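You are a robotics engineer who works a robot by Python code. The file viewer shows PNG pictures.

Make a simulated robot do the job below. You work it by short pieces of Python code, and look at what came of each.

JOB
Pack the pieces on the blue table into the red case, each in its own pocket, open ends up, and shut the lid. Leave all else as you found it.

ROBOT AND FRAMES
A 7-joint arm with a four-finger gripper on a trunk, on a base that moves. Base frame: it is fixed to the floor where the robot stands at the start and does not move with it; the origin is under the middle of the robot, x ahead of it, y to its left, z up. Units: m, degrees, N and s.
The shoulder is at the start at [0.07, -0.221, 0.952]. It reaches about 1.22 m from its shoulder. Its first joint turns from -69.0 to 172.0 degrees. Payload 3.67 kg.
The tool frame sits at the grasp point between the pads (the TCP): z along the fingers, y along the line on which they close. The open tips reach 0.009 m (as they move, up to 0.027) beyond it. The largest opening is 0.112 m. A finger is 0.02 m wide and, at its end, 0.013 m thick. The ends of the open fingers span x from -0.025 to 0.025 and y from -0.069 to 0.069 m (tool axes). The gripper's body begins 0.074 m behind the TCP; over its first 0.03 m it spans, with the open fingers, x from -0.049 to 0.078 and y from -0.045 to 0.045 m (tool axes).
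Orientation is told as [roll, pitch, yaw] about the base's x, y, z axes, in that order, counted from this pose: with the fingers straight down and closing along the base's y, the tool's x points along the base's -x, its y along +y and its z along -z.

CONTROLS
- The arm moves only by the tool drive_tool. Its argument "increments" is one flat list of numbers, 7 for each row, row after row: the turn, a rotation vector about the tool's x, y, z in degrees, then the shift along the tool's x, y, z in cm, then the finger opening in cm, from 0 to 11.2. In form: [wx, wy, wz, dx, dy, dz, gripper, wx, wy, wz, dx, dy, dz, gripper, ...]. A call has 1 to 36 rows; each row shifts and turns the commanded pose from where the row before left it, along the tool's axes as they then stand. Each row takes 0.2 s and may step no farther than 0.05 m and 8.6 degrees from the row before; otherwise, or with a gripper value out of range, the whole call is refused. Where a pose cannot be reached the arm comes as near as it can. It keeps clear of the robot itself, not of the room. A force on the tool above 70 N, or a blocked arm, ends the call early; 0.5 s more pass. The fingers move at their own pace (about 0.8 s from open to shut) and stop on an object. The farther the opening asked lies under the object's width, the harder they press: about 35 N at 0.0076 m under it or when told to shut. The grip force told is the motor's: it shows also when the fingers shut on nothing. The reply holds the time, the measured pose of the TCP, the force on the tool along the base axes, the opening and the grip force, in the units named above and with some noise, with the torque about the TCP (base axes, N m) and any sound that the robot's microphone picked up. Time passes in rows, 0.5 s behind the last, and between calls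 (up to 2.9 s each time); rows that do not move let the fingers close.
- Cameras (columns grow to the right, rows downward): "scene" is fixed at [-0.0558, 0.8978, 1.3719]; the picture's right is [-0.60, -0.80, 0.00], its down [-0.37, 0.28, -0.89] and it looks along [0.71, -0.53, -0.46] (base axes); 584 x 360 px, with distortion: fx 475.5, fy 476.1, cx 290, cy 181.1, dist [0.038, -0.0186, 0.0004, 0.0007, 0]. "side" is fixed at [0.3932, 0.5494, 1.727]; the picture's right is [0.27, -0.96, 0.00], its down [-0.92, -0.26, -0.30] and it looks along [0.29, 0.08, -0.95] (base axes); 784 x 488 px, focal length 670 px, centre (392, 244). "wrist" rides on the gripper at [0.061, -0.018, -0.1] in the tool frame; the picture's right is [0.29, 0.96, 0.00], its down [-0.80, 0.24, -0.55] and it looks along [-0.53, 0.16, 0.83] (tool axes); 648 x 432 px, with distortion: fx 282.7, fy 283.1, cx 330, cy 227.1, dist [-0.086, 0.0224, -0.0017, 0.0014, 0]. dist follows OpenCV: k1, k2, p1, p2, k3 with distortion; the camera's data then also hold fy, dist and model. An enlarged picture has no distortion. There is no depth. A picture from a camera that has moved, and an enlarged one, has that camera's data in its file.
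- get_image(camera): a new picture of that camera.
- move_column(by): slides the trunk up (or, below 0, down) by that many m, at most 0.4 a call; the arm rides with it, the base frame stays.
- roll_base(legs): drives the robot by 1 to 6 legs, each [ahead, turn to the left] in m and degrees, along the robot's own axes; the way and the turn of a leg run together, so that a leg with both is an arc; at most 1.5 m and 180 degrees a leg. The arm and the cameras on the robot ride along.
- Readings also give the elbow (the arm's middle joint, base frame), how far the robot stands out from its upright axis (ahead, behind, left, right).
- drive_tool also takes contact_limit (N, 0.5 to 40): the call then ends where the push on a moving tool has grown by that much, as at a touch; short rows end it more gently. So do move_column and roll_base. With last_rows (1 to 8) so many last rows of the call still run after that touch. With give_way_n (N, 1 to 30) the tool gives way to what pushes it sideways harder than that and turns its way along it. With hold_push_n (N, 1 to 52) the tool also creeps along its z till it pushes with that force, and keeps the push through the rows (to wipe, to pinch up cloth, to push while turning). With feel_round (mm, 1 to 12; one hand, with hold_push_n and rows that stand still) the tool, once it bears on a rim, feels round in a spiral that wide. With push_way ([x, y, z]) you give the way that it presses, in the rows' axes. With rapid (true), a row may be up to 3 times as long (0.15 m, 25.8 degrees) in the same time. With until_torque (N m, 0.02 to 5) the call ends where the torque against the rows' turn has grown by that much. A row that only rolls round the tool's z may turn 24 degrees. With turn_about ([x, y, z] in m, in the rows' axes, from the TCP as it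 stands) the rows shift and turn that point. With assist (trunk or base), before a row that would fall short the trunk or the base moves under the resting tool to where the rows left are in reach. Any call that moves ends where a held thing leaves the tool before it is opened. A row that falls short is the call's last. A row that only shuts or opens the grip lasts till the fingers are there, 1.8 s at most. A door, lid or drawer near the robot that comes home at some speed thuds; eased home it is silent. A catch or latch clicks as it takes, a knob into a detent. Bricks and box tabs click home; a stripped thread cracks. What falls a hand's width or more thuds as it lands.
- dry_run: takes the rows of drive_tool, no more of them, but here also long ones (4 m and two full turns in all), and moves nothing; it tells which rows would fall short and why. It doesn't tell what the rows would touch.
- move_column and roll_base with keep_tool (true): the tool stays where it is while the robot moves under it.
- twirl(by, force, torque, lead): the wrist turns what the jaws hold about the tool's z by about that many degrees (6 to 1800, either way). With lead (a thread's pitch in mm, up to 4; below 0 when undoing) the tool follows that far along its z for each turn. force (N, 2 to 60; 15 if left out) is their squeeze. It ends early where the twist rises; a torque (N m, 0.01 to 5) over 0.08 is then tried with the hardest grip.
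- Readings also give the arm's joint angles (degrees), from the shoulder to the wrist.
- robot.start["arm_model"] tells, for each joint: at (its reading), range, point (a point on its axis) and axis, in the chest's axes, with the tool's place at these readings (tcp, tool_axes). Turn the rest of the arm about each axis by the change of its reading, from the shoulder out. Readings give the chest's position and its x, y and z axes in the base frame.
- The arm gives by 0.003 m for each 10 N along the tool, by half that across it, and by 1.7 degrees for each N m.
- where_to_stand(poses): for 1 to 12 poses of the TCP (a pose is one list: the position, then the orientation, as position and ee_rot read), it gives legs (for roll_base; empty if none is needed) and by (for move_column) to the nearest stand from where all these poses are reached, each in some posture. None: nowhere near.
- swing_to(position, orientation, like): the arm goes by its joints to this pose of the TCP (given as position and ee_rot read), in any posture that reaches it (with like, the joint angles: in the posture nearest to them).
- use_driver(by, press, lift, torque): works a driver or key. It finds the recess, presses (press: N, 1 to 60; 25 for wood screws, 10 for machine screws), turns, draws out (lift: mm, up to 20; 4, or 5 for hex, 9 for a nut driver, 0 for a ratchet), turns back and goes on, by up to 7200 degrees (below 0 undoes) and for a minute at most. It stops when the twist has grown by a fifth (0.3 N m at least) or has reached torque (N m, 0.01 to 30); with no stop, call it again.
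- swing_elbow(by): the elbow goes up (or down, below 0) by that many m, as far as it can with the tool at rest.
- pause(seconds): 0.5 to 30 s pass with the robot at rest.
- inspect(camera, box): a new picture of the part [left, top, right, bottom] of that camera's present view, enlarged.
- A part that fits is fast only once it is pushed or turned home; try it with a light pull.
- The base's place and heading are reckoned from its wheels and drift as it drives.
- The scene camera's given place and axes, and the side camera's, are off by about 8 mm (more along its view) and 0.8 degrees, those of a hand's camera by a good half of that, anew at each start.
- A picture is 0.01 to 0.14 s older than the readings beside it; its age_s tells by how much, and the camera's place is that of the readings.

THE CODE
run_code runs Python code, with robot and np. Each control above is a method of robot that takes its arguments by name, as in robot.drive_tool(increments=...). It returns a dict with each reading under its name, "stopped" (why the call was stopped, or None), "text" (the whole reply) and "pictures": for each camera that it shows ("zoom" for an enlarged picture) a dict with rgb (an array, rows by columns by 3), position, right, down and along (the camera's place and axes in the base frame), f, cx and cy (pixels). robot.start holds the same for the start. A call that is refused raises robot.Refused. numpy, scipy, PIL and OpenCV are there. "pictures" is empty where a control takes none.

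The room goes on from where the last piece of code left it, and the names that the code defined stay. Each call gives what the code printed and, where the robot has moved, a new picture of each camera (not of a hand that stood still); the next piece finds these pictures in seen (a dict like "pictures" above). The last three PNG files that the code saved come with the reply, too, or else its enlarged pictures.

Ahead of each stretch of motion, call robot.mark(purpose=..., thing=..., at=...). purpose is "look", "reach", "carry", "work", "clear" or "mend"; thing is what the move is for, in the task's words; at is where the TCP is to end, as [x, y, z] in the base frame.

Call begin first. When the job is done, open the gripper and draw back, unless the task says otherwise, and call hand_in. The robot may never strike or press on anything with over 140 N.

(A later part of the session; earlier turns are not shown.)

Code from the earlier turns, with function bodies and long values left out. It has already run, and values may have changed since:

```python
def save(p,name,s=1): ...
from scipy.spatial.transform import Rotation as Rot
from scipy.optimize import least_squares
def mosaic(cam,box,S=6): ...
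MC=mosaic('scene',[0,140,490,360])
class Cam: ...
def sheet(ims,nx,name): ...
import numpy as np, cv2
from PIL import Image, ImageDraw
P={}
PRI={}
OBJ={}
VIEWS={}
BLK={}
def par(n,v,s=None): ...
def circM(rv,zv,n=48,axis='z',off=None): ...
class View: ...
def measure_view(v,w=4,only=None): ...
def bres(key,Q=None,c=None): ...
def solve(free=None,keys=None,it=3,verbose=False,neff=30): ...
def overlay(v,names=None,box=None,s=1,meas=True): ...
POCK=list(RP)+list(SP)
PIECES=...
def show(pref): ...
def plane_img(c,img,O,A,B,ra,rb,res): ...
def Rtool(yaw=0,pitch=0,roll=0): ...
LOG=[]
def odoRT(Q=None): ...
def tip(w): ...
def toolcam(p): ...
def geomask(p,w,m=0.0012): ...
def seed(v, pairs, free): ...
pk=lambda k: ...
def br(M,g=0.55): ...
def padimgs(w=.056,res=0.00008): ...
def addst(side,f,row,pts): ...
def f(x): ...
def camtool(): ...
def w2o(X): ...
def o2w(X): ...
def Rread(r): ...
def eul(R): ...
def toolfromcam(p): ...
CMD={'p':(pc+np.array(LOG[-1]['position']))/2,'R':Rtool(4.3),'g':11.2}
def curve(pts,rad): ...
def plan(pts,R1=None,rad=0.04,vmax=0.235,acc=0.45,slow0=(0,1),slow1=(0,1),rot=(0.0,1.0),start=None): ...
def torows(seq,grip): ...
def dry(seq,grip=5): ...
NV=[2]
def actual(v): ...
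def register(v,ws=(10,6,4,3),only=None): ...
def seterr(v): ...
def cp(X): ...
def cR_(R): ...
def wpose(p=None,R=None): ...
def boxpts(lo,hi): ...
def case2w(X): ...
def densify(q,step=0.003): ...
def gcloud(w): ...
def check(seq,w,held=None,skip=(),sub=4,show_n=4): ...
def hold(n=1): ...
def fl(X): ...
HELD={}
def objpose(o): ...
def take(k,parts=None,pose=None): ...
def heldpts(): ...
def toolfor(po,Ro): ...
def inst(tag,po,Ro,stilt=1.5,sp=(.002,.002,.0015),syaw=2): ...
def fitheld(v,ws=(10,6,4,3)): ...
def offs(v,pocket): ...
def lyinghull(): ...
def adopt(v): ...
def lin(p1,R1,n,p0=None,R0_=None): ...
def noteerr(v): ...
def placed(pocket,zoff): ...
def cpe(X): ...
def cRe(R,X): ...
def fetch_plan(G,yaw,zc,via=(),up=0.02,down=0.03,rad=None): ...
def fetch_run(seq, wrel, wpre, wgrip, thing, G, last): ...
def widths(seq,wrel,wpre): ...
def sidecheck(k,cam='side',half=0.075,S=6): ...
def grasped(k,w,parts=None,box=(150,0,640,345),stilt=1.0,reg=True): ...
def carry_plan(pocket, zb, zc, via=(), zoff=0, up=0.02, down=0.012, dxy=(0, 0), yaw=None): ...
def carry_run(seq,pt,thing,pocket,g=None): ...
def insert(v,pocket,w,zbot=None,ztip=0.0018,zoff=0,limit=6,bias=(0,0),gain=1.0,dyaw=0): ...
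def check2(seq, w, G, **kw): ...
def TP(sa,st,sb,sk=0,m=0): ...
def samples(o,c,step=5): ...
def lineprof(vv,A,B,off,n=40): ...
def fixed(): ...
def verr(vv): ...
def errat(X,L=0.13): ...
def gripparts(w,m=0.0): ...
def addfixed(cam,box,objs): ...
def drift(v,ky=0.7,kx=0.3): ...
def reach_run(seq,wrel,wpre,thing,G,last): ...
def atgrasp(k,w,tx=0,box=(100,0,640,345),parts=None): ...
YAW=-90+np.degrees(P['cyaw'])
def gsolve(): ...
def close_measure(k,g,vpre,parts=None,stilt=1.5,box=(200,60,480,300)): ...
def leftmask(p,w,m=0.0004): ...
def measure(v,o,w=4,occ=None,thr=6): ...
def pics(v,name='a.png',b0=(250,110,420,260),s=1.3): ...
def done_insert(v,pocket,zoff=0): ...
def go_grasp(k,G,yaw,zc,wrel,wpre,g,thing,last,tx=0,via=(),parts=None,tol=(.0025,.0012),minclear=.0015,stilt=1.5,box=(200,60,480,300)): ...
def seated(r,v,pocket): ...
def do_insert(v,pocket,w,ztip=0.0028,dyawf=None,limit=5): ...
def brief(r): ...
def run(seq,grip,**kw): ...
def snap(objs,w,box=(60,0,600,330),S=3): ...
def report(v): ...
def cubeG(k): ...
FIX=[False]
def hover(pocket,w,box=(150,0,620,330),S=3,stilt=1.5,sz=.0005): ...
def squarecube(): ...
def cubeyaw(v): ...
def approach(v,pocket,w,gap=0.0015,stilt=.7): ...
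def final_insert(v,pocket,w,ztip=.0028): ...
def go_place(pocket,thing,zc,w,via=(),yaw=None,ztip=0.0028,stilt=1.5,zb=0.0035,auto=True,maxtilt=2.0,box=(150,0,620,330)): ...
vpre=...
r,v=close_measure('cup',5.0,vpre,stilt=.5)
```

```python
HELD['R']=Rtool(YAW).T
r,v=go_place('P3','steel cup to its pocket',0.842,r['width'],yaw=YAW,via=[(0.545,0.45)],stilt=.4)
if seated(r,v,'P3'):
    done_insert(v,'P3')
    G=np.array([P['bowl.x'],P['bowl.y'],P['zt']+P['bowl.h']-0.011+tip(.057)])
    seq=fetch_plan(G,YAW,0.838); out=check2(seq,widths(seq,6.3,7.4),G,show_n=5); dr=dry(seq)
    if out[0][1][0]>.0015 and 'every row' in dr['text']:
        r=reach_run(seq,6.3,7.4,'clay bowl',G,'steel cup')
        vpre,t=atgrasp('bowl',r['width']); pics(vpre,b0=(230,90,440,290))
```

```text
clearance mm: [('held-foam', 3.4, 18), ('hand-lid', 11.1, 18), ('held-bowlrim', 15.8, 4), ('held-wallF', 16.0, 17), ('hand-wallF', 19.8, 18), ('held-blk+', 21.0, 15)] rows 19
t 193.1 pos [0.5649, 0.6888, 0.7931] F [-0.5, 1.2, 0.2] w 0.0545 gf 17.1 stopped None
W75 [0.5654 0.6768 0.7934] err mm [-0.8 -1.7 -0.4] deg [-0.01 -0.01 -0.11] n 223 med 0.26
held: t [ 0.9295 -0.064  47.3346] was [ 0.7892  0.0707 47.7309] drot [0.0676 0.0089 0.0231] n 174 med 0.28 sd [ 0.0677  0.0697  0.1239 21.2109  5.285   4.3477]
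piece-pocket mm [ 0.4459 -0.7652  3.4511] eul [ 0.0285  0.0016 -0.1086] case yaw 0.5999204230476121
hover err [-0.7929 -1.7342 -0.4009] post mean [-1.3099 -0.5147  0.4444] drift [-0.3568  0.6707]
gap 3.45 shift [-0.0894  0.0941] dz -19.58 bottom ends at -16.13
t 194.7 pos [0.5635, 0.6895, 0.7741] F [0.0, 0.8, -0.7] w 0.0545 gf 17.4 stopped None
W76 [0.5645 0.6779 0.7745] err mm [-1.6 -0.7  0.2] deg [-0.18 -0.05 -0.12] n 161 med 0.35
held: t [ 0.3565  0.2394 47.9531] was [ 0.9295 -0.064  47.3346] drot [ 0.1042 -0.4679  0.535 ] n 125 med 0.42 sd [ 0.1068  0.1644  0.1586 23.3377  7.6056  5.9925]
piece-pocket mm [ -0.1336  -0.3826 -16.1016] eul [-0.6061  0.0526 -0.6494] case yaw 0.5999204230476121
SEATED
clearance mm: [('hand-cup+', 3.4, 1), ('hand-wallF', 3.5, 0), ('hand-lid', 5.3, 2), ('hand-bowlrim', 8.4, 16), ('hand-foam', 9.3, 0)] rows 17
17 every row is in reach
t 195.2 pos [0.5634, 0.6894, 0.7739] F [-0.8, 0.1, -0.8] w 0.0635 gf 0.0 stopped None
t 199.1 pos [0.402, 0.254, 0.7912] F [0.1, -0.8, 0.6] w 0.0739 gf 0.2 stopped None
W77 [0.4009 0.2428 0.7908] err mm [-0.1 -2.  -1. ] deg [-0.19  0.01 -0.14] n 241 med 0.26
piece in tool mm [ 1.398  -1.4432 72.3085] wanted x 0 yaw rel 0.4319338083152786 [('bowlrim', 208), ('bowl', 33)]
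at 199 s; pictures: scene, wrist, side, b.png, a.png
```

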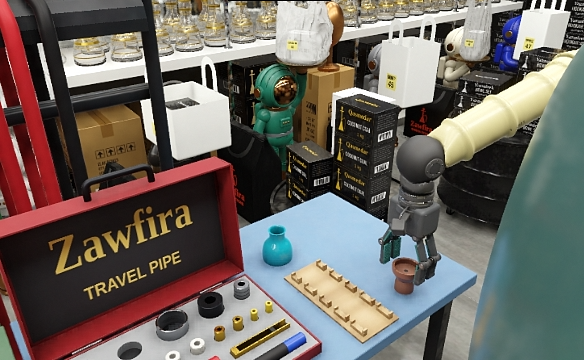

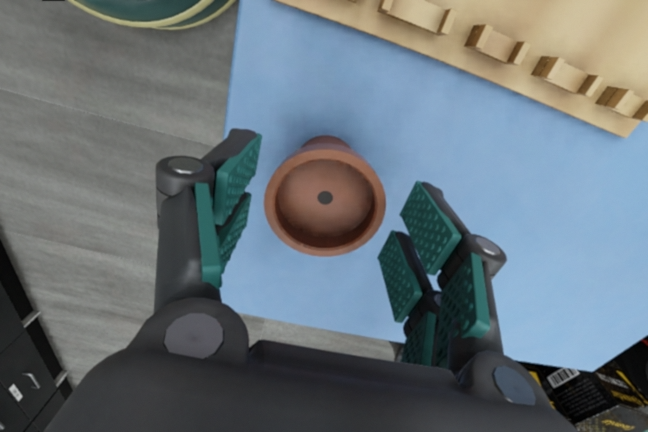

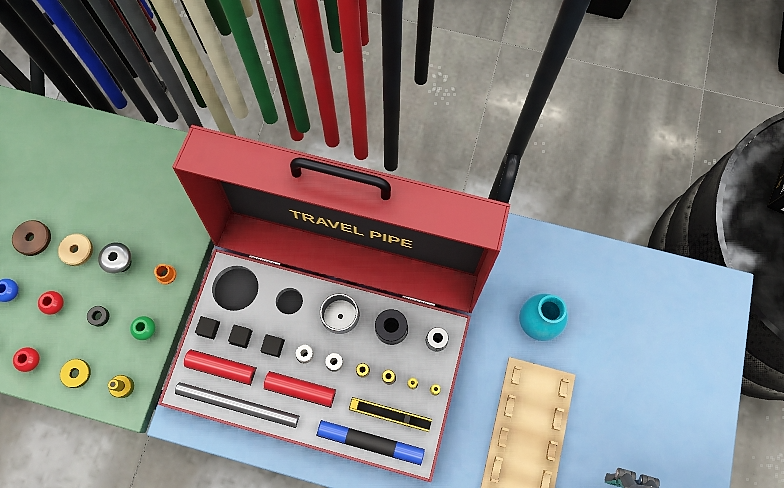

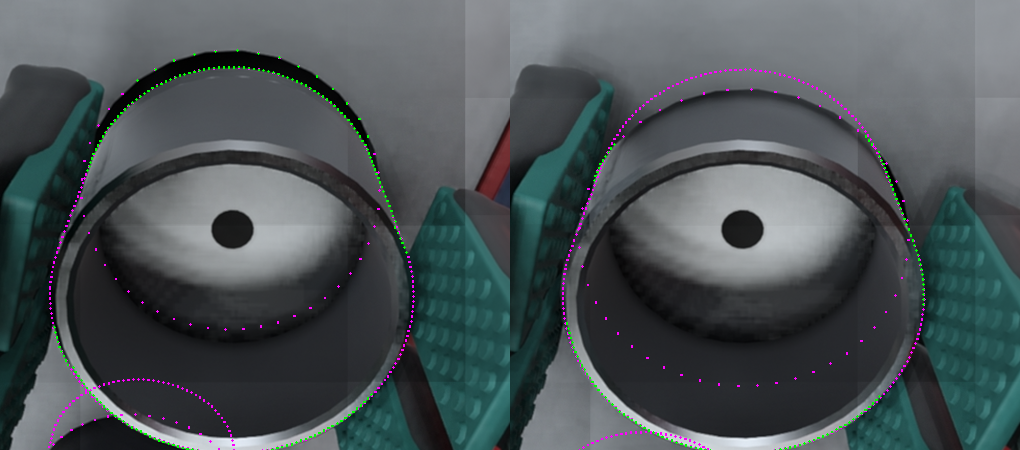

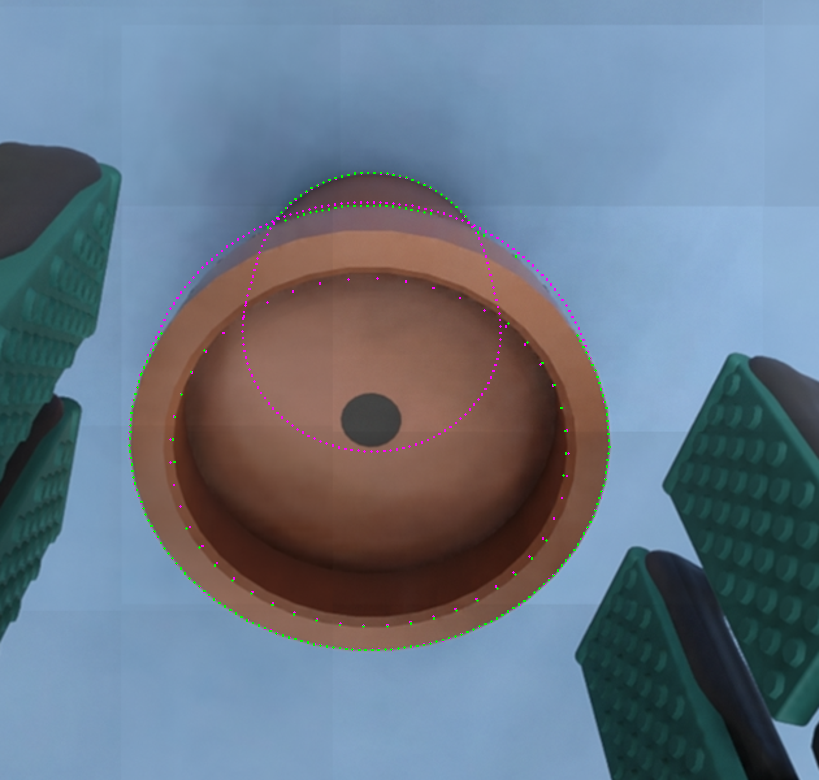

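```python
par('bowl.d',.009,.003);par('bowl.rd',.004,.001);par('bowl.hb',.010,.002)
o=OBJ['bowlrim']; o.shape=['bowl.h','bowl.ro','bowl.d','bowl.rd','bowl.hb']
o.curves=[(circM([0,0,0,1,0,0],[1,0,-1,0,0,0],32),True,'hole')]
o.hull=np.concatenate([circM([0,1,0,0,0,-.001],[1,0,0,0,0,0],64),circM([0,1,0,0,0,0],[1,0,0,0,0,-.001],64),circM([0,1,0,0,0,0],[1,0,0,0,-1,0],64)])
for kk in [k for k in BLK if k[1]=='bowlrim']: BLK.pop(kk)
bv=[VIEWS[n] for n in ('C0','W0','W1','W3')]+[vpre]
for w_ in (12,6,4,3):
    for vv in bv: measure_view(vv,w_ if vv is vpre else min(w_,5),only=['bowlrim','bowl'])
    solve(free=lambda n:n.startswith('bowl.') or n.startswith(vpre.own+'.'),keys=[k for k in BLK if k[1] in('bowl','bowlrim')],it=2)
show(['bowl','bowlrim']); report(vpre); seterr(vpre)
def close_measure(k,g,vpre,parts=None,stilt=1.5,box=(200,60,480,300),centre=False):
    parts=parts or [k]; p0,R0_=actual(vpre)
    if centre:
        t=R0_.T@(objpose(OBJ[parts[0]])[0]-p0); d=R0_@[t[0],t[1]-0.0001,0]; print('centre by',d*1000)
        q=(CMD['p']+odoRT()[0].T@d,CMD['R'],0); r=run([q,q],[CMD['g'],g]); p0=p0+d
    else: r=run(hold(1),g)
    v=snap(POCK+PIECES,r['width'],box,S=4); others=[q for q in v.objs if q not in parts]
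    def f(x):
        for n,a in zip(v.on,x): P[n]=a
        p,R=actual(v); return np.r_[p-p0,.2*Rot.from_matrix(R@R0_.T).as_rotvec()]
    s=least_squares(f,np.zeros(6),x_scale=.001); f(s.x)
    take(k,parts,(p0,R0_)); v.hn=inst(f'{k}@{v.name}',p0+R0_@HELD['t'],R0_@HELD['R'],stilt,(.002,.002,.0006)); v.objs=others+v.hn
    fitheld(v); HELD['t'],HELD['R']=v.ht,v.hR
    print('axis in tool',HELD['R'][:,2]); return r,v
r,v=close_measure('bowl',5.1,vpre,parts=['bowl','bowlrim'],stilt=2,centre=True); pics(v,b0=(240,110,420,280))
```

```text
bowl {'x': 399.53, 'y': 243.97, 'h': 59.28, 'ro': 28.67, 'ri': 23.92, 'r': 19.35, 'd': 12.98, 'rd': 3.87, 'hb': 12.04} [('W3', 48, 0.06), ('W4', 33, 0.17), ('W9', 15, 0.19), ('W77', 33, 0.15)]
bowlrim {} [('W0', 77, 0.21), ('W1', 93, 0.28), ('W3', 110, 0.26), ('W77', 220, 0.4)]
W77 [0.401  0.2427 0.7907] err mm [-0.  -2.1 -1.2] deg [-0.15  0.03 -0.14] n 253 med 0.33
centre by [-1.5729  1.4225 -0.0034]
t 199.7 pos [0.401, 0.2559, 0.7925] F [-1.0, 0.2, 1.4] w 0.0563 gf 16.8 stopped None
in hand mm [-0.      0.1    72.2035]
W78 [0.3994 0.2441 0.7907] err mm [-0.  -2.1 -1.2] deg [-0.15  0.03 -0.14] n 292 med 0.52
held: t [-0.8707 -0.1002 73.3246] was [-0.      0.1    72.2035] drot [ 0.3096  0.4484 -0.1878] n 292 med 0.52 sd [ 0.0478  0.0409  0.0897 19.0232  1.0404  1.4015]
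axis in tool [-0.0097  0.0058 -0.9999]
at 200 s; pictures: scene, wrist, side, a.png
```

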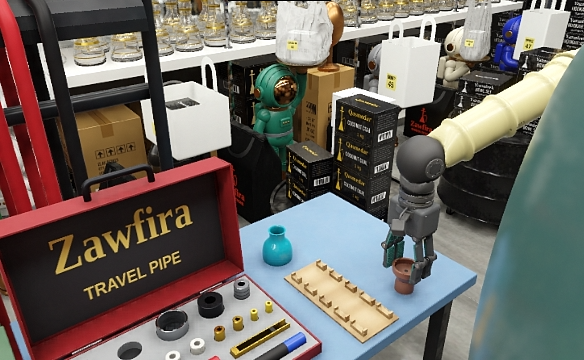

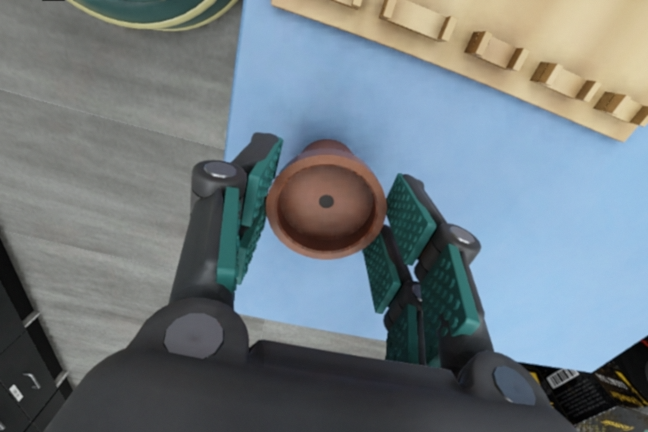

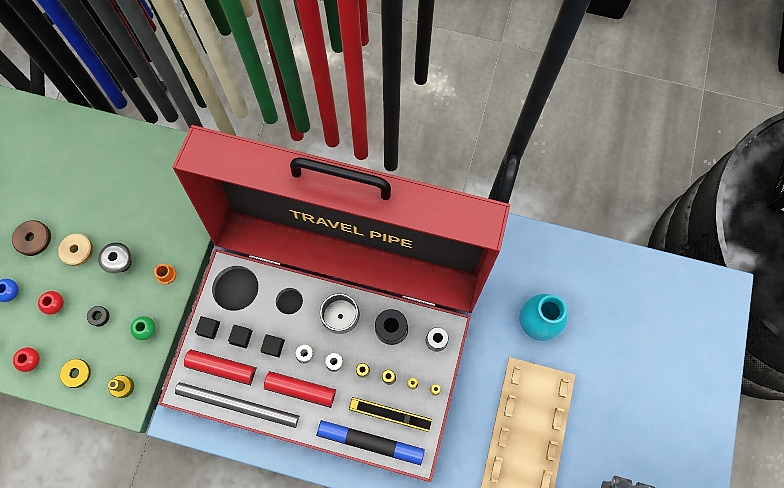

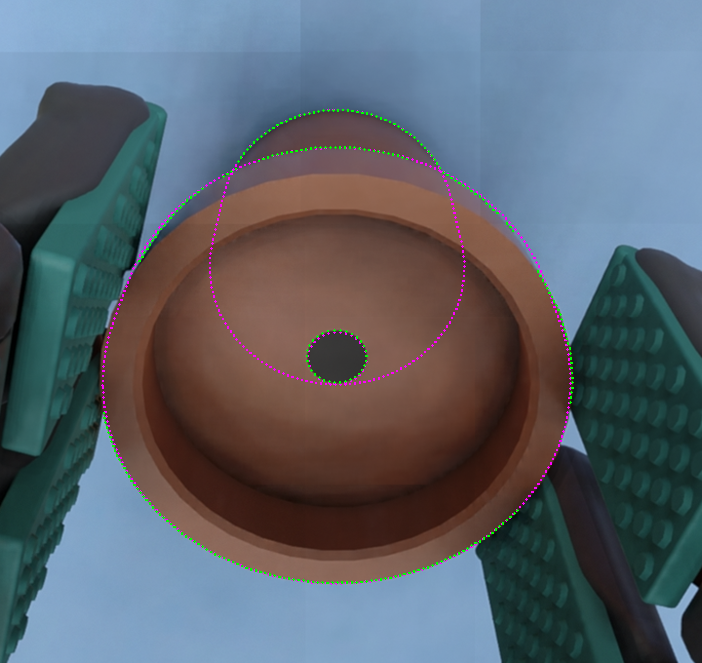

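```python
r,v=go_place('P2','clay bowl to its pocket',0.86,r['width'],yaw=YAW,via=[(0.545,0.52)],stilt=1.5,zb=.004)
ok=seated(r,v,'P2')
ZS=[0.0,.002,.006,.012,.019,.026,.033,.040,.046]; R0s=[.031,.033,.034,.034,.034,.033,.0315,.0285,.024]
for i,a in enumerate(R0s): par(f'vase.q{i}',a,.002)
o=OBJ['vase']; o.kind='piece'; o.shape=[f'vase.q{i}' for i in range(9)]
o.hull=np.concatenate([circM(np.eye(10)[i],np.r_[np.zeros(9),z],64) for i,z in enumerate(ZS)])
vv_=[VIEWS[n] for n in ('S0','C0','W0','W1','W3','W12','W16','W20','W47','W51','W55','W64')]
for w_ in (10,6,4,3):
    for vv in vv_: measure_view(vv,w_,only=['vase','vaserim'])
    solve(free=lambda n:n.startswith('vase.'),keys=[k for k in BLK if k[1] in('vase','vaserim')],it=2)
show(['vase','vaserim']); print(P['P1.r']*2000)
cC_=VIEWS['C0'].camera(); ctr=np.array([P['vase.x'],P['vase.y'],P['zt']]); d=ctr-cC_.t; d[2]=0; d/=np.linalg.norm(d)
sheet([overlay(VIEWS['W51'],['vase','vaserim'],box=(0,200,520,900),s=1.0),plane_img(cC_,MC['rgb'],ctr,np.array([d[1],-d[0],0]),np.array([0,0,-1.]),(-.042,.042),(-.09,.02),.00016)],2,'a.png')
```

```text
clearance mm: [('held-foam', 4.8, 17), ('hand-lid', 13.1, 17), ('held-cup+', 18.3, 14), ('held-diff+', 19.4, 10)] rows 18
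t 203.7 pos [0.5627, 0.7692, 0.8209] F [-0.4, 0.4, -1.7] w 0.0563 gf 20.3 stopped None
W79 [0.5637 0.7579 0.8197] err mm [-1.7 -1.3 -0.3] deg [-0.05  0.06 -0.13] n 280 med 0.33
held: t [-0.8007 -0.0986 73.2984] was [-0.8707 -0.1002 73.3246] drot [-0.0116  0.1785 -0.3244] n 220 med 0.46 sd [ 0.0616  0.0538  0.118  22.8709  1.5607  1.735 ]
piece-pocket mm [-0.4485 -0.4007  3.7905] eul [0.7268 0.3346 0.5008] case yaw 0.5999204230476121
hover err [-1.6662 -1.2906 -0.2656] post mean [-1.3182 -0.5607  0.3853] drift [-0.0108  0.4014]
gap 3.79 shift [0.4593 0.0007] dz -19.83 bottom ends at -16.04
t 205.3 pos [0.5627, 0.7699, 0.7994] F [-0.2, 0.7, -0.3] w 0.0563 gf 20.2 stopped None
W80 [0.5637 0.7578 0.7998] err mm [-2.2 -1.3 -0.4] deg [-0.01 -0.02 -0.14] n 199 med 0.29
held: t [-0.1941 -0.6402 72.8054] was [-0.8007 -0.0986 73.2984] drot [0.5772 0.2958 0.1893] n 170 med 0.3 sd [ 0.306   0.4082  0.2155 26.3492  6.6199  6.3965]
piece-pocket mm [ -0.9185   0.2051 -15.6334] eul [1.0698 0.83   0.3111] case yaw 0.5999204230476121
SEATED
vase {'x': 645.35, 'y': 386.7, 'h': 74.34, 'ro': 19.77, 'ri': 16.97, 'r': 33.5, 'r0': 31.0, 'r2': 33.0, 'q0': 32.52, 'q1': 33.67, 'q2': 34.2, 'q3': 34.0, 'q4': 34.27, 'q5': 33.58, 'q6': 31.69, 'q7': 28.67, 'q8': 24.04} [('W47', 91, 0.45), ('W51', 63, 0.68), ('W55', 143, 0.59), ('W64', 98, 0.64)]
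vaserim {} [('W16', 18, 1.04), ('W20', 114, 0.4), ('W51', 44, 0.46), ('W55', 47, 0.38)]
69.40301759280877
at 205 s; pictures: scene, wrist, side, b.png, a.png
```

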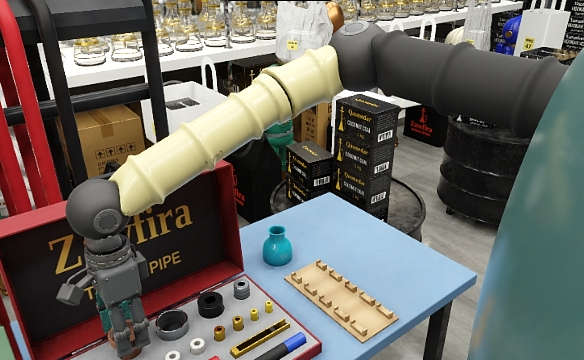

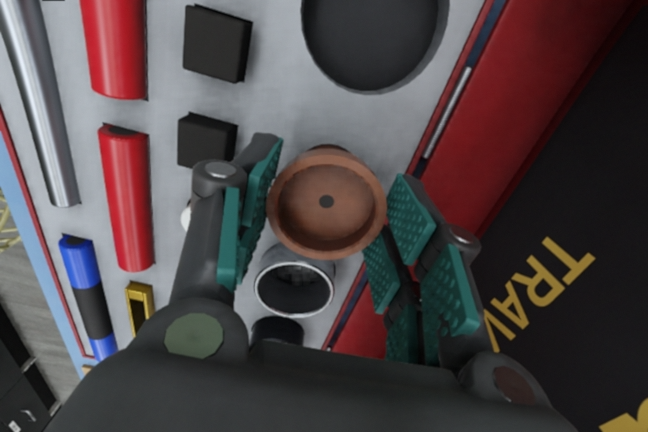

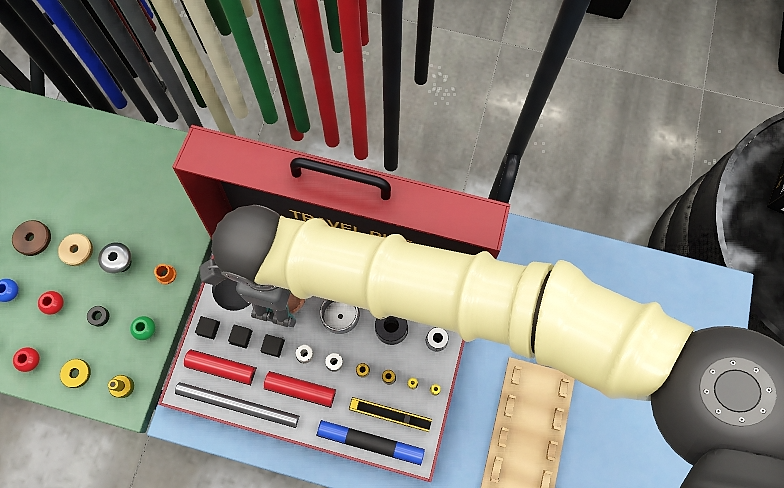

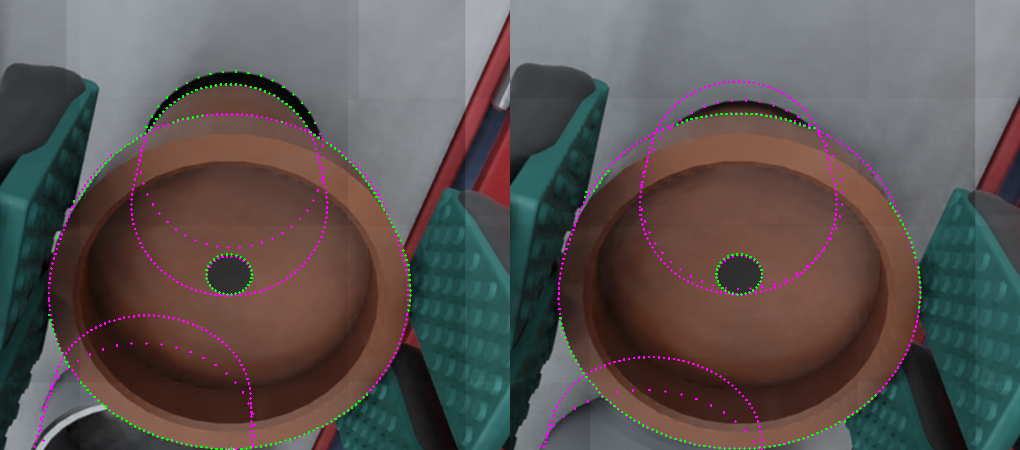

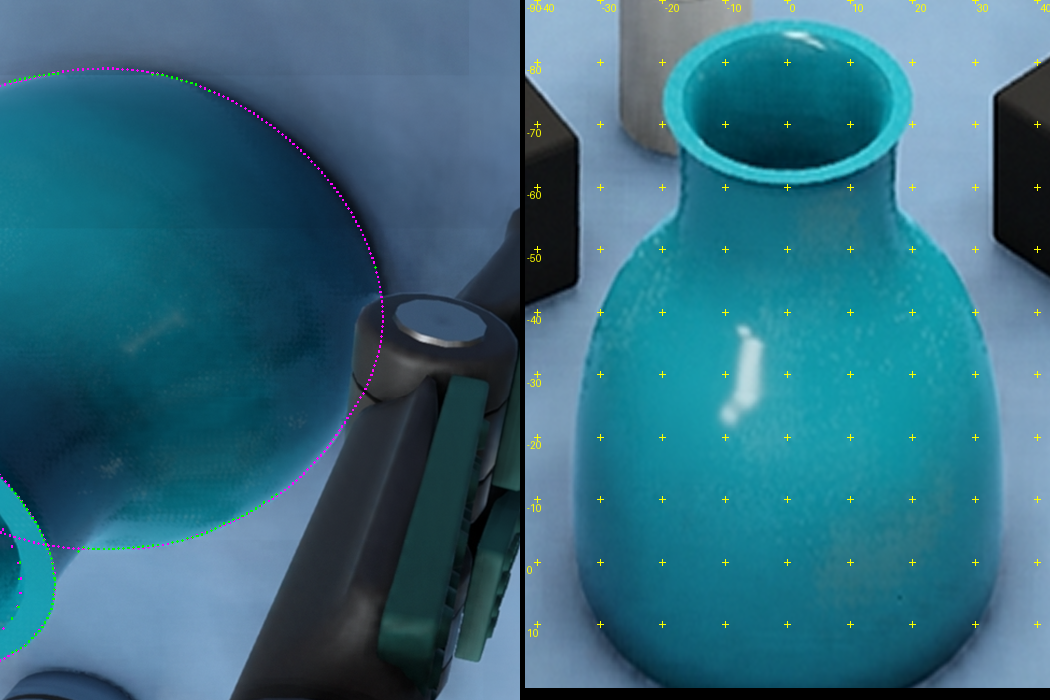

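```python
done_insert(v,'P2')
G=np.array([P['vase.x'],P['vase.y'],P['zt']+P['vase.h']-0.014+tip(.038)])
seq=fetch_plan(G,YAW,0.86,via=[(0.54,0.62),(0.545,0.385)],down=.025); out=check2(seq,widths(seq,6.5,5.6),G,show_n=6)
if out[0][1][0]>.0015:
    r=reach_run(seq,6.5,5.6,'teal vase',G,'clay bowl')
    vpre,t=atgrasp('vase',r['width'])
    for w_ in (4,3):
        measure_view(vpre,w_,only=['vase','vaserim']); solve(free=lambda n:n.startswith('vase.') or n.startswith(vpre.own+'.'),keys=[k for k in BLK if k[1] in('vase','vaserim') and '@' not in k[1]],it=2)
    report(vpre); seterr(vpre); p,R=actual(vpre); t=R.T@(objpose(OBJ['vase'])[0]-p); print(t*1000); pics(vpre,'b.png',b0=(240,80,420,280),s=1.1)
    if np.hypot(*t[:2])<.004:
        r,v=close_measure('vase',3.2,vpre,parts=['vase','vaserim'],stilt=2,centre=bool(np.hypot(*t[:2])>.001)); pics(v,b0=(240,80,420,280),s=1.1)
```

```text
clearance mm: [('hand-bowl+bowlrim', 3.9, 0), ('hand-lid', 7.2, 0), ('hand-vaserim', 8.7, 16), ('hand-vase', 15.6, 16)] rows 17
t 205.9 pos [0.5636, 0.7703, 0.802] F [0.2, 0.0, -0.3] w 0.0647 gf 0.0 stopped None
t 209.6 pos [0.6473, 0.3966, 0.8064] F [0.2, -0.2, 0.3] w 0.0557 gf 0.0 stopped None
W81 [0.6454 0.3849 0.8061] err mm [-1.4 -2.6  0.5] deg [-0.02  0.11 -0.22] n 233 med 0.52
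piece in tool mm [ 1.8052  0.0661 87.6533] wanted x 0 yaw rel 0.3581390129309199 [('vaserim', 162), ('vase', 71)]
W81 [0.6454 0.3849 0.8061] err mm [-1.4 -2.6  0.6] deg [-0.02  0.1  -0.22] n 234 med 0.52
[ 1.795   0.0604 87.6734]
centre by [-0.0508  1.7948  0.0008]
t 210.8 pos [0.6457, 0.3994, 0.8068] F [-0.9, 0.5, 0.9] w 0.0381 gf 19.8 stopped None
in hand mm [ 0.      0.1    87.6734]
W82 [0.6453 0.3867 0.8061] err mm [-1.4 -2.6  0.6] deg [-0.02  0.1  -0.22] n 196 med 0.49
held: t [-0.9074  0.2217 87.5382] was [ 0.      0.1    87.6734] drot [ 0.0527 -0.0609  0.7353] n 196 med 0.49 sd [ 0.0456  0.0369  0.1063 16.6129  0.8478  0.8111]
axis in tool [ 0.0015  0.0001 -1.    ]
at 211 s; pictures: scene, wrist, side, b.png, a.png
```

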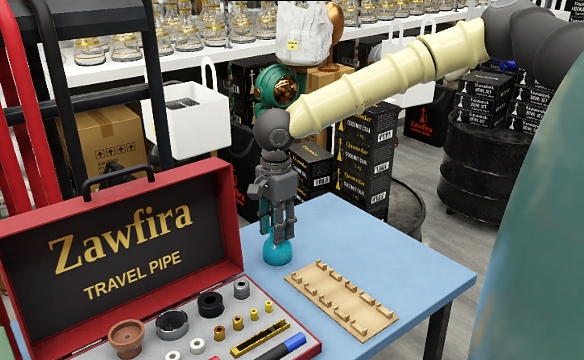

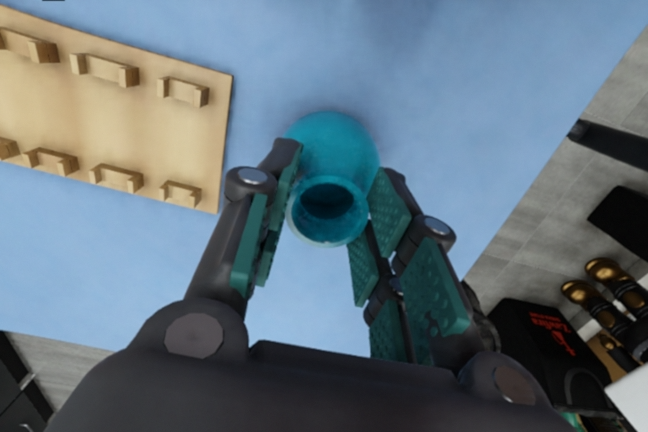

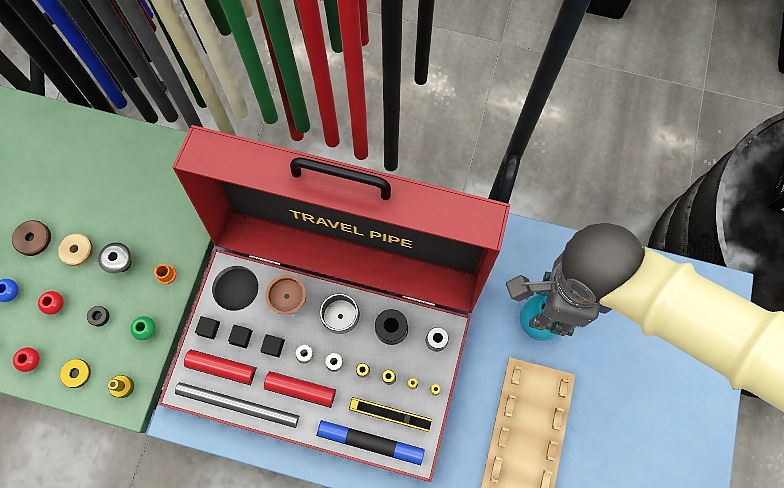

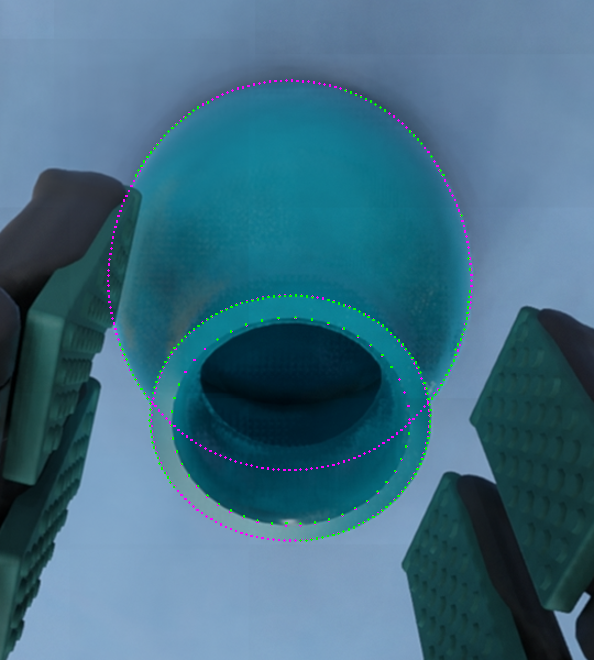

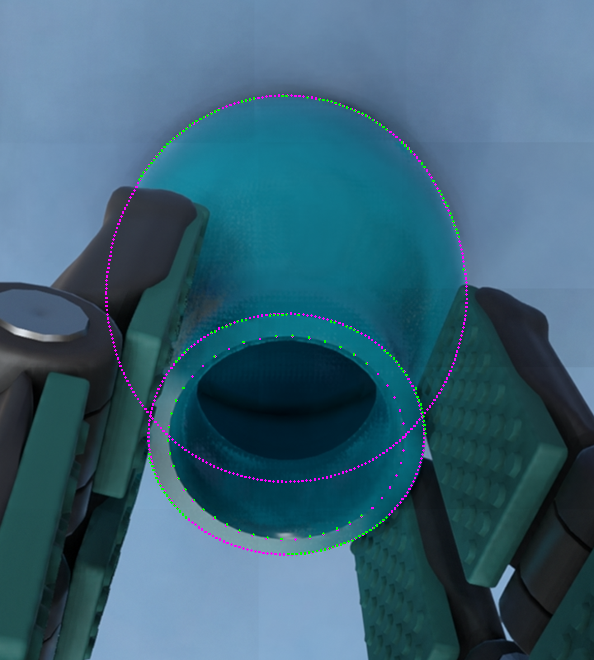

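```python
r,v=go_place('P1','teal vase to its pocket',0.893,r['width'],yaw=YAW,via=[(0.548,0.392)],stilt=1.5,zb=.0045)
ok=seated(r,v,'P1')
```

```text
clearance mm: [('held-foam', 4.5, 18), ('held-bowl+bowlrim', 8.7, 15), ('held-wallL', 11.8, 18), ('held-wallF', 12.0, 18), ('held-lid', 19.1, 18), ('hand-lid', 19.3, 5)] rows 19
t 215.1 pos [0.561, 0.8527, 0.8353] F [0.0, -0.7, -0.1] w 0.0381 gf 19.7 stopped None
W83 [0.5614 0.8427 0.8353] err mm [-0.8 -0.5  0.6] deg [-0.02  0.07 -0.08] n 213 med 0.31
held: t [-0.6875  0.0866 87.368 ] was [-0.9074  0.2217 87.5382] drot [ 0.0681  0.1024 -0.4562] n 198 med 0.31 sd [ 0.062   0.0461  0.1263 20.0562  1.0847  1.1432]
piece-pocket mm [0.3436 0.5616 5.3657] eul [ 0.039   0.0941 -0.1483] case yaw 0.5999204230476121
hover err [-0.8436 -0.5219  0.5943] post mean [-1.3897 -0.6386  0.2841] drift [-0.3685 -0.0642]
gap 5.37 shift [ 0.0265 -0.4973] dz -20.8 bottom ends at -15.43
t 216.6 pos [0.5615, 0.8528, 0.8243] F [-1.9, 0.1, 0.8] w 0.0381 gf 19.9 stopped stopped in row 5: the force on the tool changed by as much as was asked; the commanded pose now lies on the row's line, as far along as the tool got
  read-cmd [-0.1202 -0.6156 10.3572] time: 216.6
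position: [0.5615, 0.8528, 0.8243]
ee_rot: [0.1, 0.2, -89.3]
contact_force: [-1.9, 0.1, 0.8]
moment: [0.0, -0.01, 0.0]
width: 0.0381
gripper_force: 19.9
joint angles: [93.8, -3.4, 70.8, 80.6, 97.2, 71.4, -4.3]
elbow: [0.4947, 0.399, 1.196]
joints allow a turn about the tool's z of: [180.0, -160.0]
trunk travel left (down, up): [-0.62, 0.22]
robot x, y, heading: [-0.1011, 0.5144, 4.4]
stands out: [0.735, 0.28, 0.379, 0.3]
chest position: [-0.1013, 0.5112, 1.1714]
chest axes: [[0.9973, 0.0737, 0.0], [-0.0737, 0.9973, 0.0001], [0.0, 0.0, 1.0]]
stopped in row 5: the force on the tool changed by as much as was asked; the commanded pose now lies on the row's line, as far along as the tool got
W84 [0.5614 0.8415 0.8242] err mm [-0.9 -1.1 10.3] deg [-0.02  0.01 -0.2 ] n 214 med 0.29
held: t [-0.8954  0.2668 87.3072] was [-0.6875  0.0866 87.368 ] drot [-0.1509 -0.1669 -0.014 ] n 199 med 0.3 sd [ 0.0614  0.0459  0.1278 19.7201  1.0703  1.1164]
piece-pocket mm [ 0.6163 -0.7671 -5.7159] eul [-0.1247 -0.1216 -0.2606] case yaw 0.5999204230476121
at 217 s; pictures: scene, wrist, side, a.png
```

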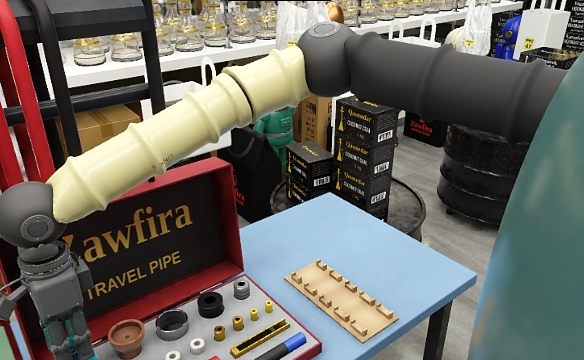

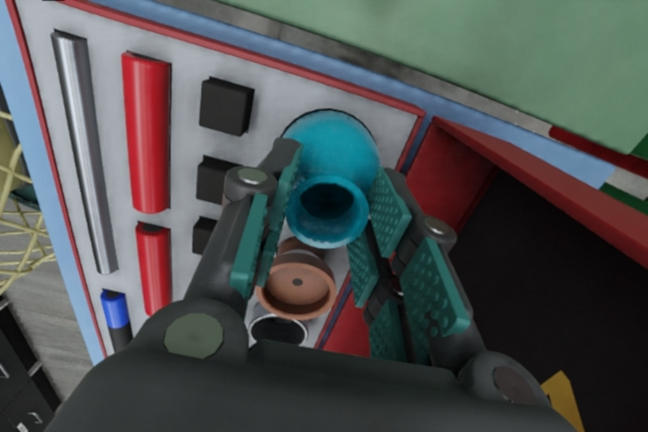

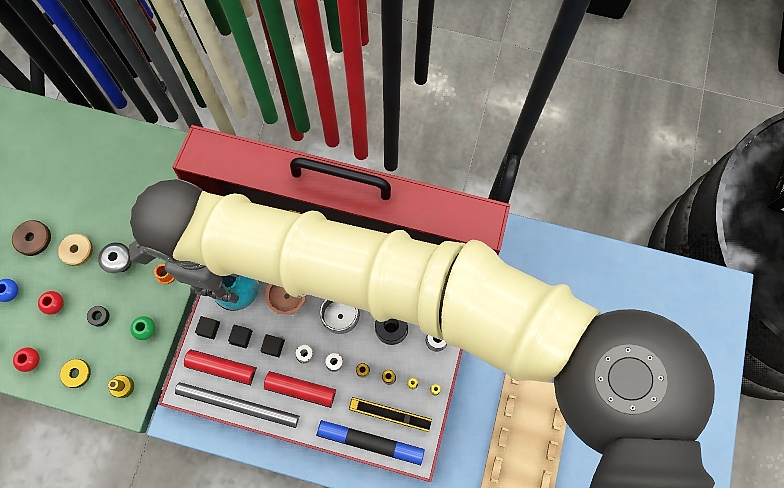

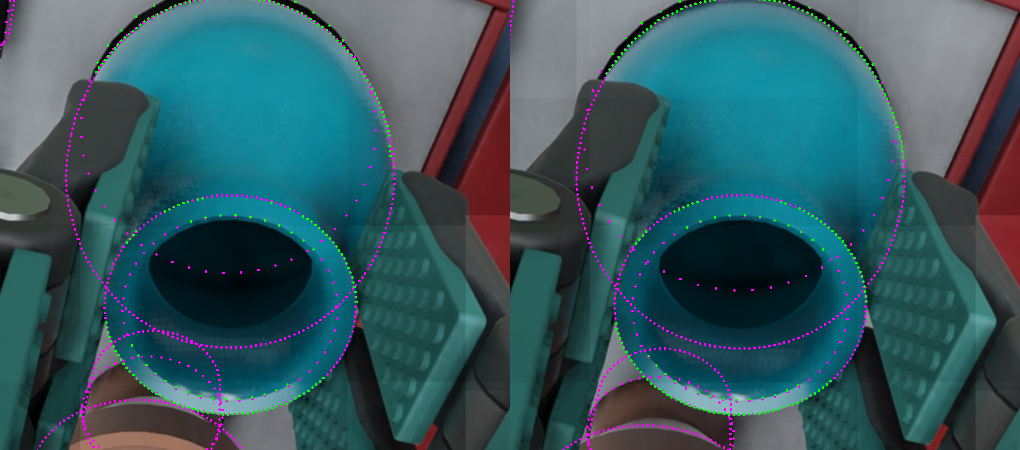

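```python
CMD['p'][2]+=0.0098; v.cmd=(CMD['p'].copy(),CMD['R'].copy())
print({k:LOG[-1][k] for k in LOG[-1] if k not in ('pictures',)})
v=hover('P1',0.0381,stilt=.7,sz=.001); offs(v,'P1')
pics(v,'a.png',s=1.0)
z=robot.inspect(camera='side',box=[200,80,420,220])
save(z['pictures']['zoom']['rgb'],'b.png') if False else None
im=robot.get_image(camera='side')['pictures']['side']['rgb']; Image.fromarray(im).save('b.png')
im=robot.get_image(camera='scene')['pictures']['scene']['rgb']; Image.fromarray(im).resize((1168,720),Image.LANCZOS).save('c.png')
```

```text
{'stopped': "stopped in row 5: the force on the tool changed by as much as was asked; the commanded pose now lies on the row's line, as far along as the tool got", 'text': "time: 216.6\nposition: [0.5615, 0.8528, 0.8243]\nee_rot: [0.1, 0.2, -89.3]\ncontact_force: [-1.9, 0.1, 0.8]\nmoment: [0.0, -0.01, 0.0]\nwidth: 0.0381\ngripper_force: 19.9\njoint angles: [93.8, -3.4, 70.8, 80.6, 97.2, 71.4, -4.3]\nelbow: [0.4947, 0.399, 1.196]\njoints allow a turn about the tool's z of: [180.0, -160.0]\ntrunk travel left (down, up): [-0.62, 0.22]\nrobot x, y, heading: [-0.1011, 0.5144, 4.4]\nstands out: [0.735, 0.28, 0.379, 0.3]\nchest position: [-0.1013, 0.5112, 1.1714]\nchest axes: [[0.9973, 0.0737, 0.0], [-0.0737, 0.9973, 0.0001], [0.0, 0.0, 1.0]]\nstopped in row 5: the force on the tool changed by as much as was asked; the commanded pose now lies on the row's line, as far along as the tool got", 'time': 216.6, 'position': [0.5615, 0.8528, 0.8243], 'ee_rot': [0.1, 0.2, -89.3], 'contact_force': [-1.9, 0.1, 0.8], 'moment': [0.0, -0.01, 0.0], 'width': 0.0381, 'gripper_force': 19.9, 'joint angles': [93.8, -3.4, 70.8, 80.6, 97.2, 71.4, -4.3], 'elbow': [0.4947, 0.399, 1.196], "joints allow a turn about the tool's z of": [180.0, -160.0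], 'trunk travel left (down, up)': [-0.62, 0.22], 'robot x, y, heading': [-0.1011, 0.5144, 4.4], 'stands out': [0.735, 0.28, 0.379, 0.3], 'chest position': [-0.1013, 0.5112, 1.1714], 'chest axes': [[0.9973, 0.0737, 0.0], [-0.0737, 0.9973, 0.0001], [0.0, 0.0, 1.0]], 'stopped in row 5': "the force on the tool changed by as much as was asked; the commanded pose now lies on the row's line, as far along as the tool got", 'cmd': (array([0.5616, 0.8534, 0.8139]), array([[-0.0132,  0.9999,  0.0008],
       [ 0.9999,  0.0132,  0.0008],
       [ 0.0008,  0.0008, -1.    ]]))}
W85 [0.5614 0.8415 0.8242] err mm [-0.9 -1.1  0.5] deg [-0.02  0.01 -0.2 ] n 212 med 0.3
held: t [-0.8948  0.2668 87.301 ] was [-0.6875  0.0866 87.368 ] drot [-0.1518 -0.1714  0.0036] n 197 med 0.3 sd [ 0.0615  0.0458  0.1275 19.6904  1.0807  1.1143]
piece-pocket mm [ 0.6162 -0.7669 -5.7093] eul [-0.1292 -0.1226 -0.2781] case yaw 0.5999204230476121
at 217 s; pictures: a.png, b.png, c.png
```

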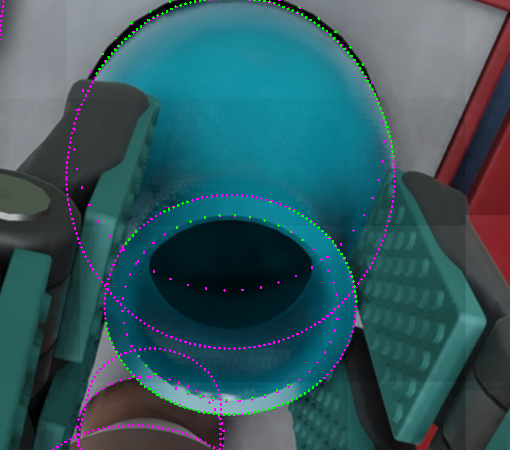

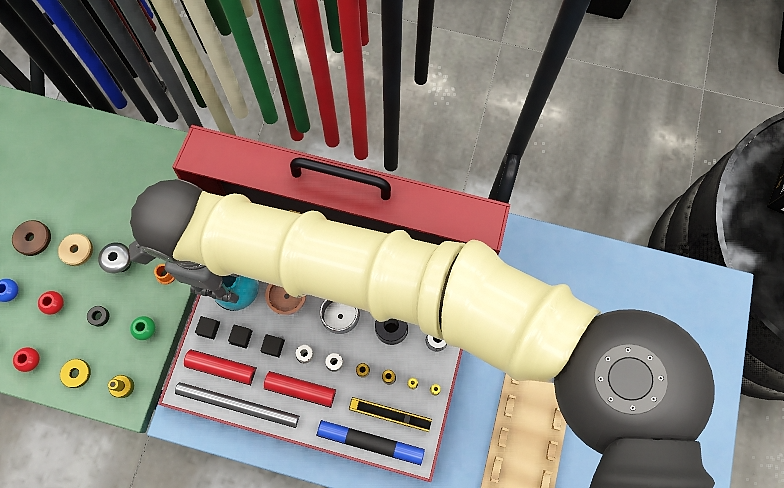

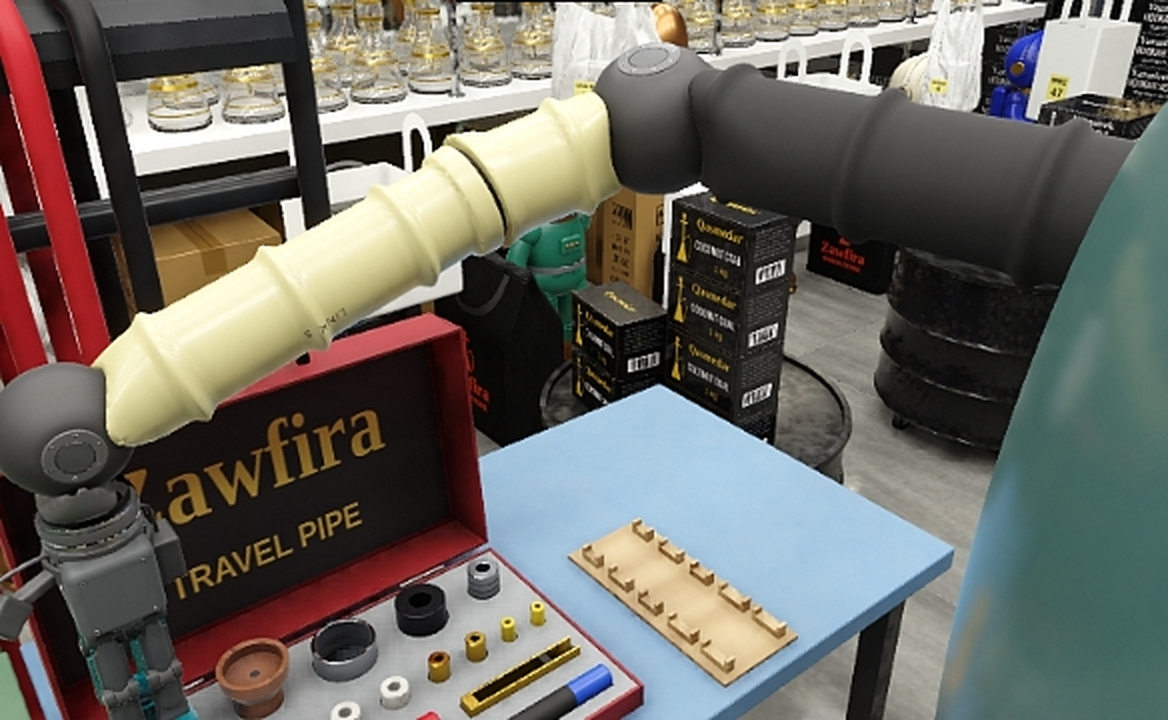

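```python
adopt(v)
d=odoRT()[0].T@np.array([-0.0007,0.0005,0])
p0=CMD['p'].copy()
robot.mark(purpose='carry',thing='teal vase into its pocket',at=[float(a) for a in p0+d+[0,0,-0.010]])
seq=[(p0+d+[0,0,z],CMD['R'],0) for z in (-0.001,-0.004,-0.007,-0.0100)]
r=run(seq,3.2,contact_limit=8)
v2=hover('P1',r['width'],stilt=.7,sz=.001); offs(v2,'P1'); pics(v2,'a.png',s=1.0)
```

```text
t 217.8 pos [0.5603, 0.8538, 0.8139] F [0.0, 0.0, -0.4] w 0.0381 gf 20.2 stopped None
W86 [0.5613 0.8427 0.8134] err mm [-0.3 -0.5 -0.4] deg [ 0.    0.01 -0.13] n 185 med 0.58
held: t [-1.6841  1.0744 87.6622] was [-0.8948  0.2668 87.301 ] drot [-0.5822 -0.492  -0.9032] n 185 med 0.58 sd [ 0.0754  0.0593  0.1353 21.8982  1.2514  1.2486]
piece-pocket mm [  1.2958  -0.3912 -16.9072] eul [-0.5949 -0.699   0.7025] case yaw 0.5999204230476121
at 218 s; pictures: scene, wrist, side, a.png
```

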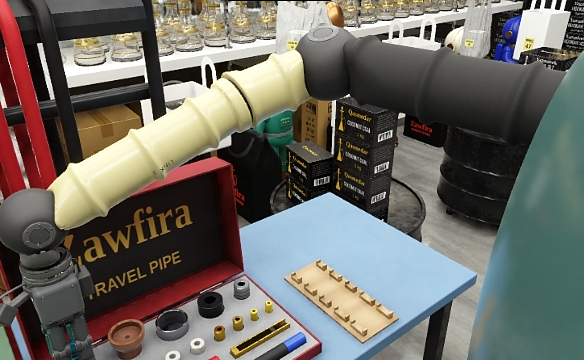

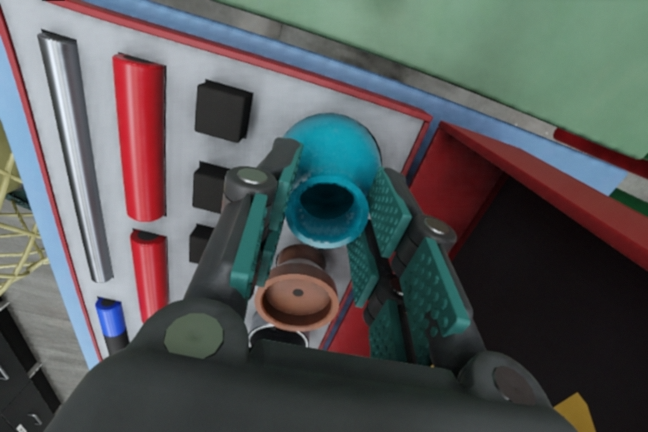

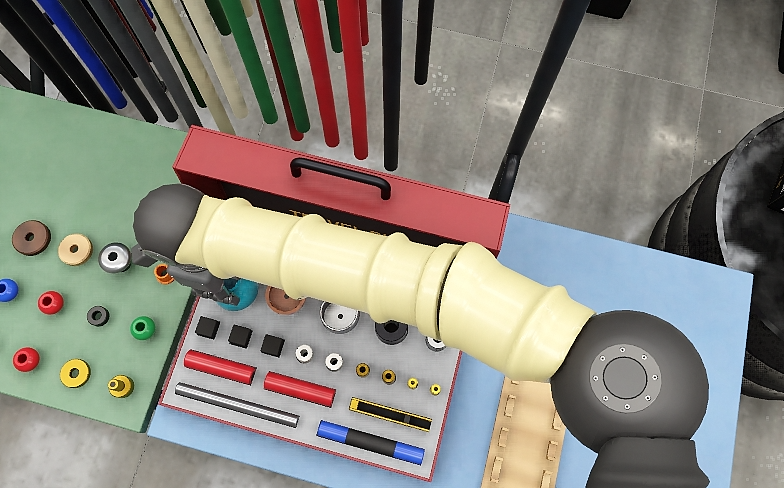

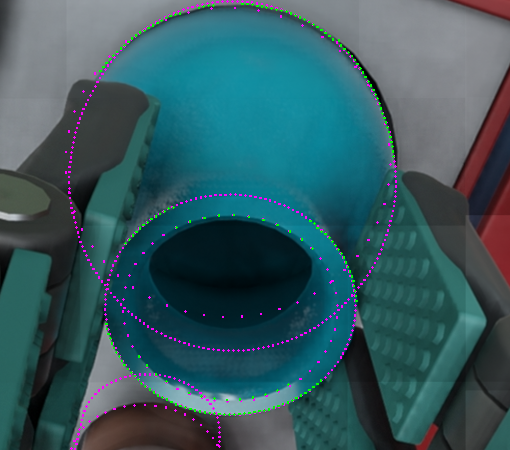

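```python
v=v2
def calcam(p,cam):
    NV[0]+=1; vv=View(f'{cam[:2]}{NV[0]}',p,Cam,cam,objs=[]); VIEWS.pop(vv.name); return vv.camera()
ms=mosaic('side',[160,105,530,265],S=4); cs=calcam(ms,'side'); save(ms,'a.png')
print(ms['rgb'].shape, MC['rgb'].shape, MC['f'],MC['cx'],MC['cy'])
cc=VIEWS['C0'].camera()
q=cc.proj(np.array([[.677,.692,1.01],[.615,.489,.7465],[.615,.891,.7465]])); print(q)
u,w_=q[0]
l,t=int(max(u-500,0)),int(max(w_-250,0))
Image.fromarray(MC['rgb'][t:t+700,l:l+1200]).save('b.png'); print(l,t)
```

```text
(640, 1480, 3) (1320, 2940, 3) 2853.0 1740.0 246.59999999999997
[[ 710.6681  210.7543]
 [1478.0676  788.3616]
 [ 233.744  1362.0503]]
210 0
at 218 s; pictures: a.png, b.png
```

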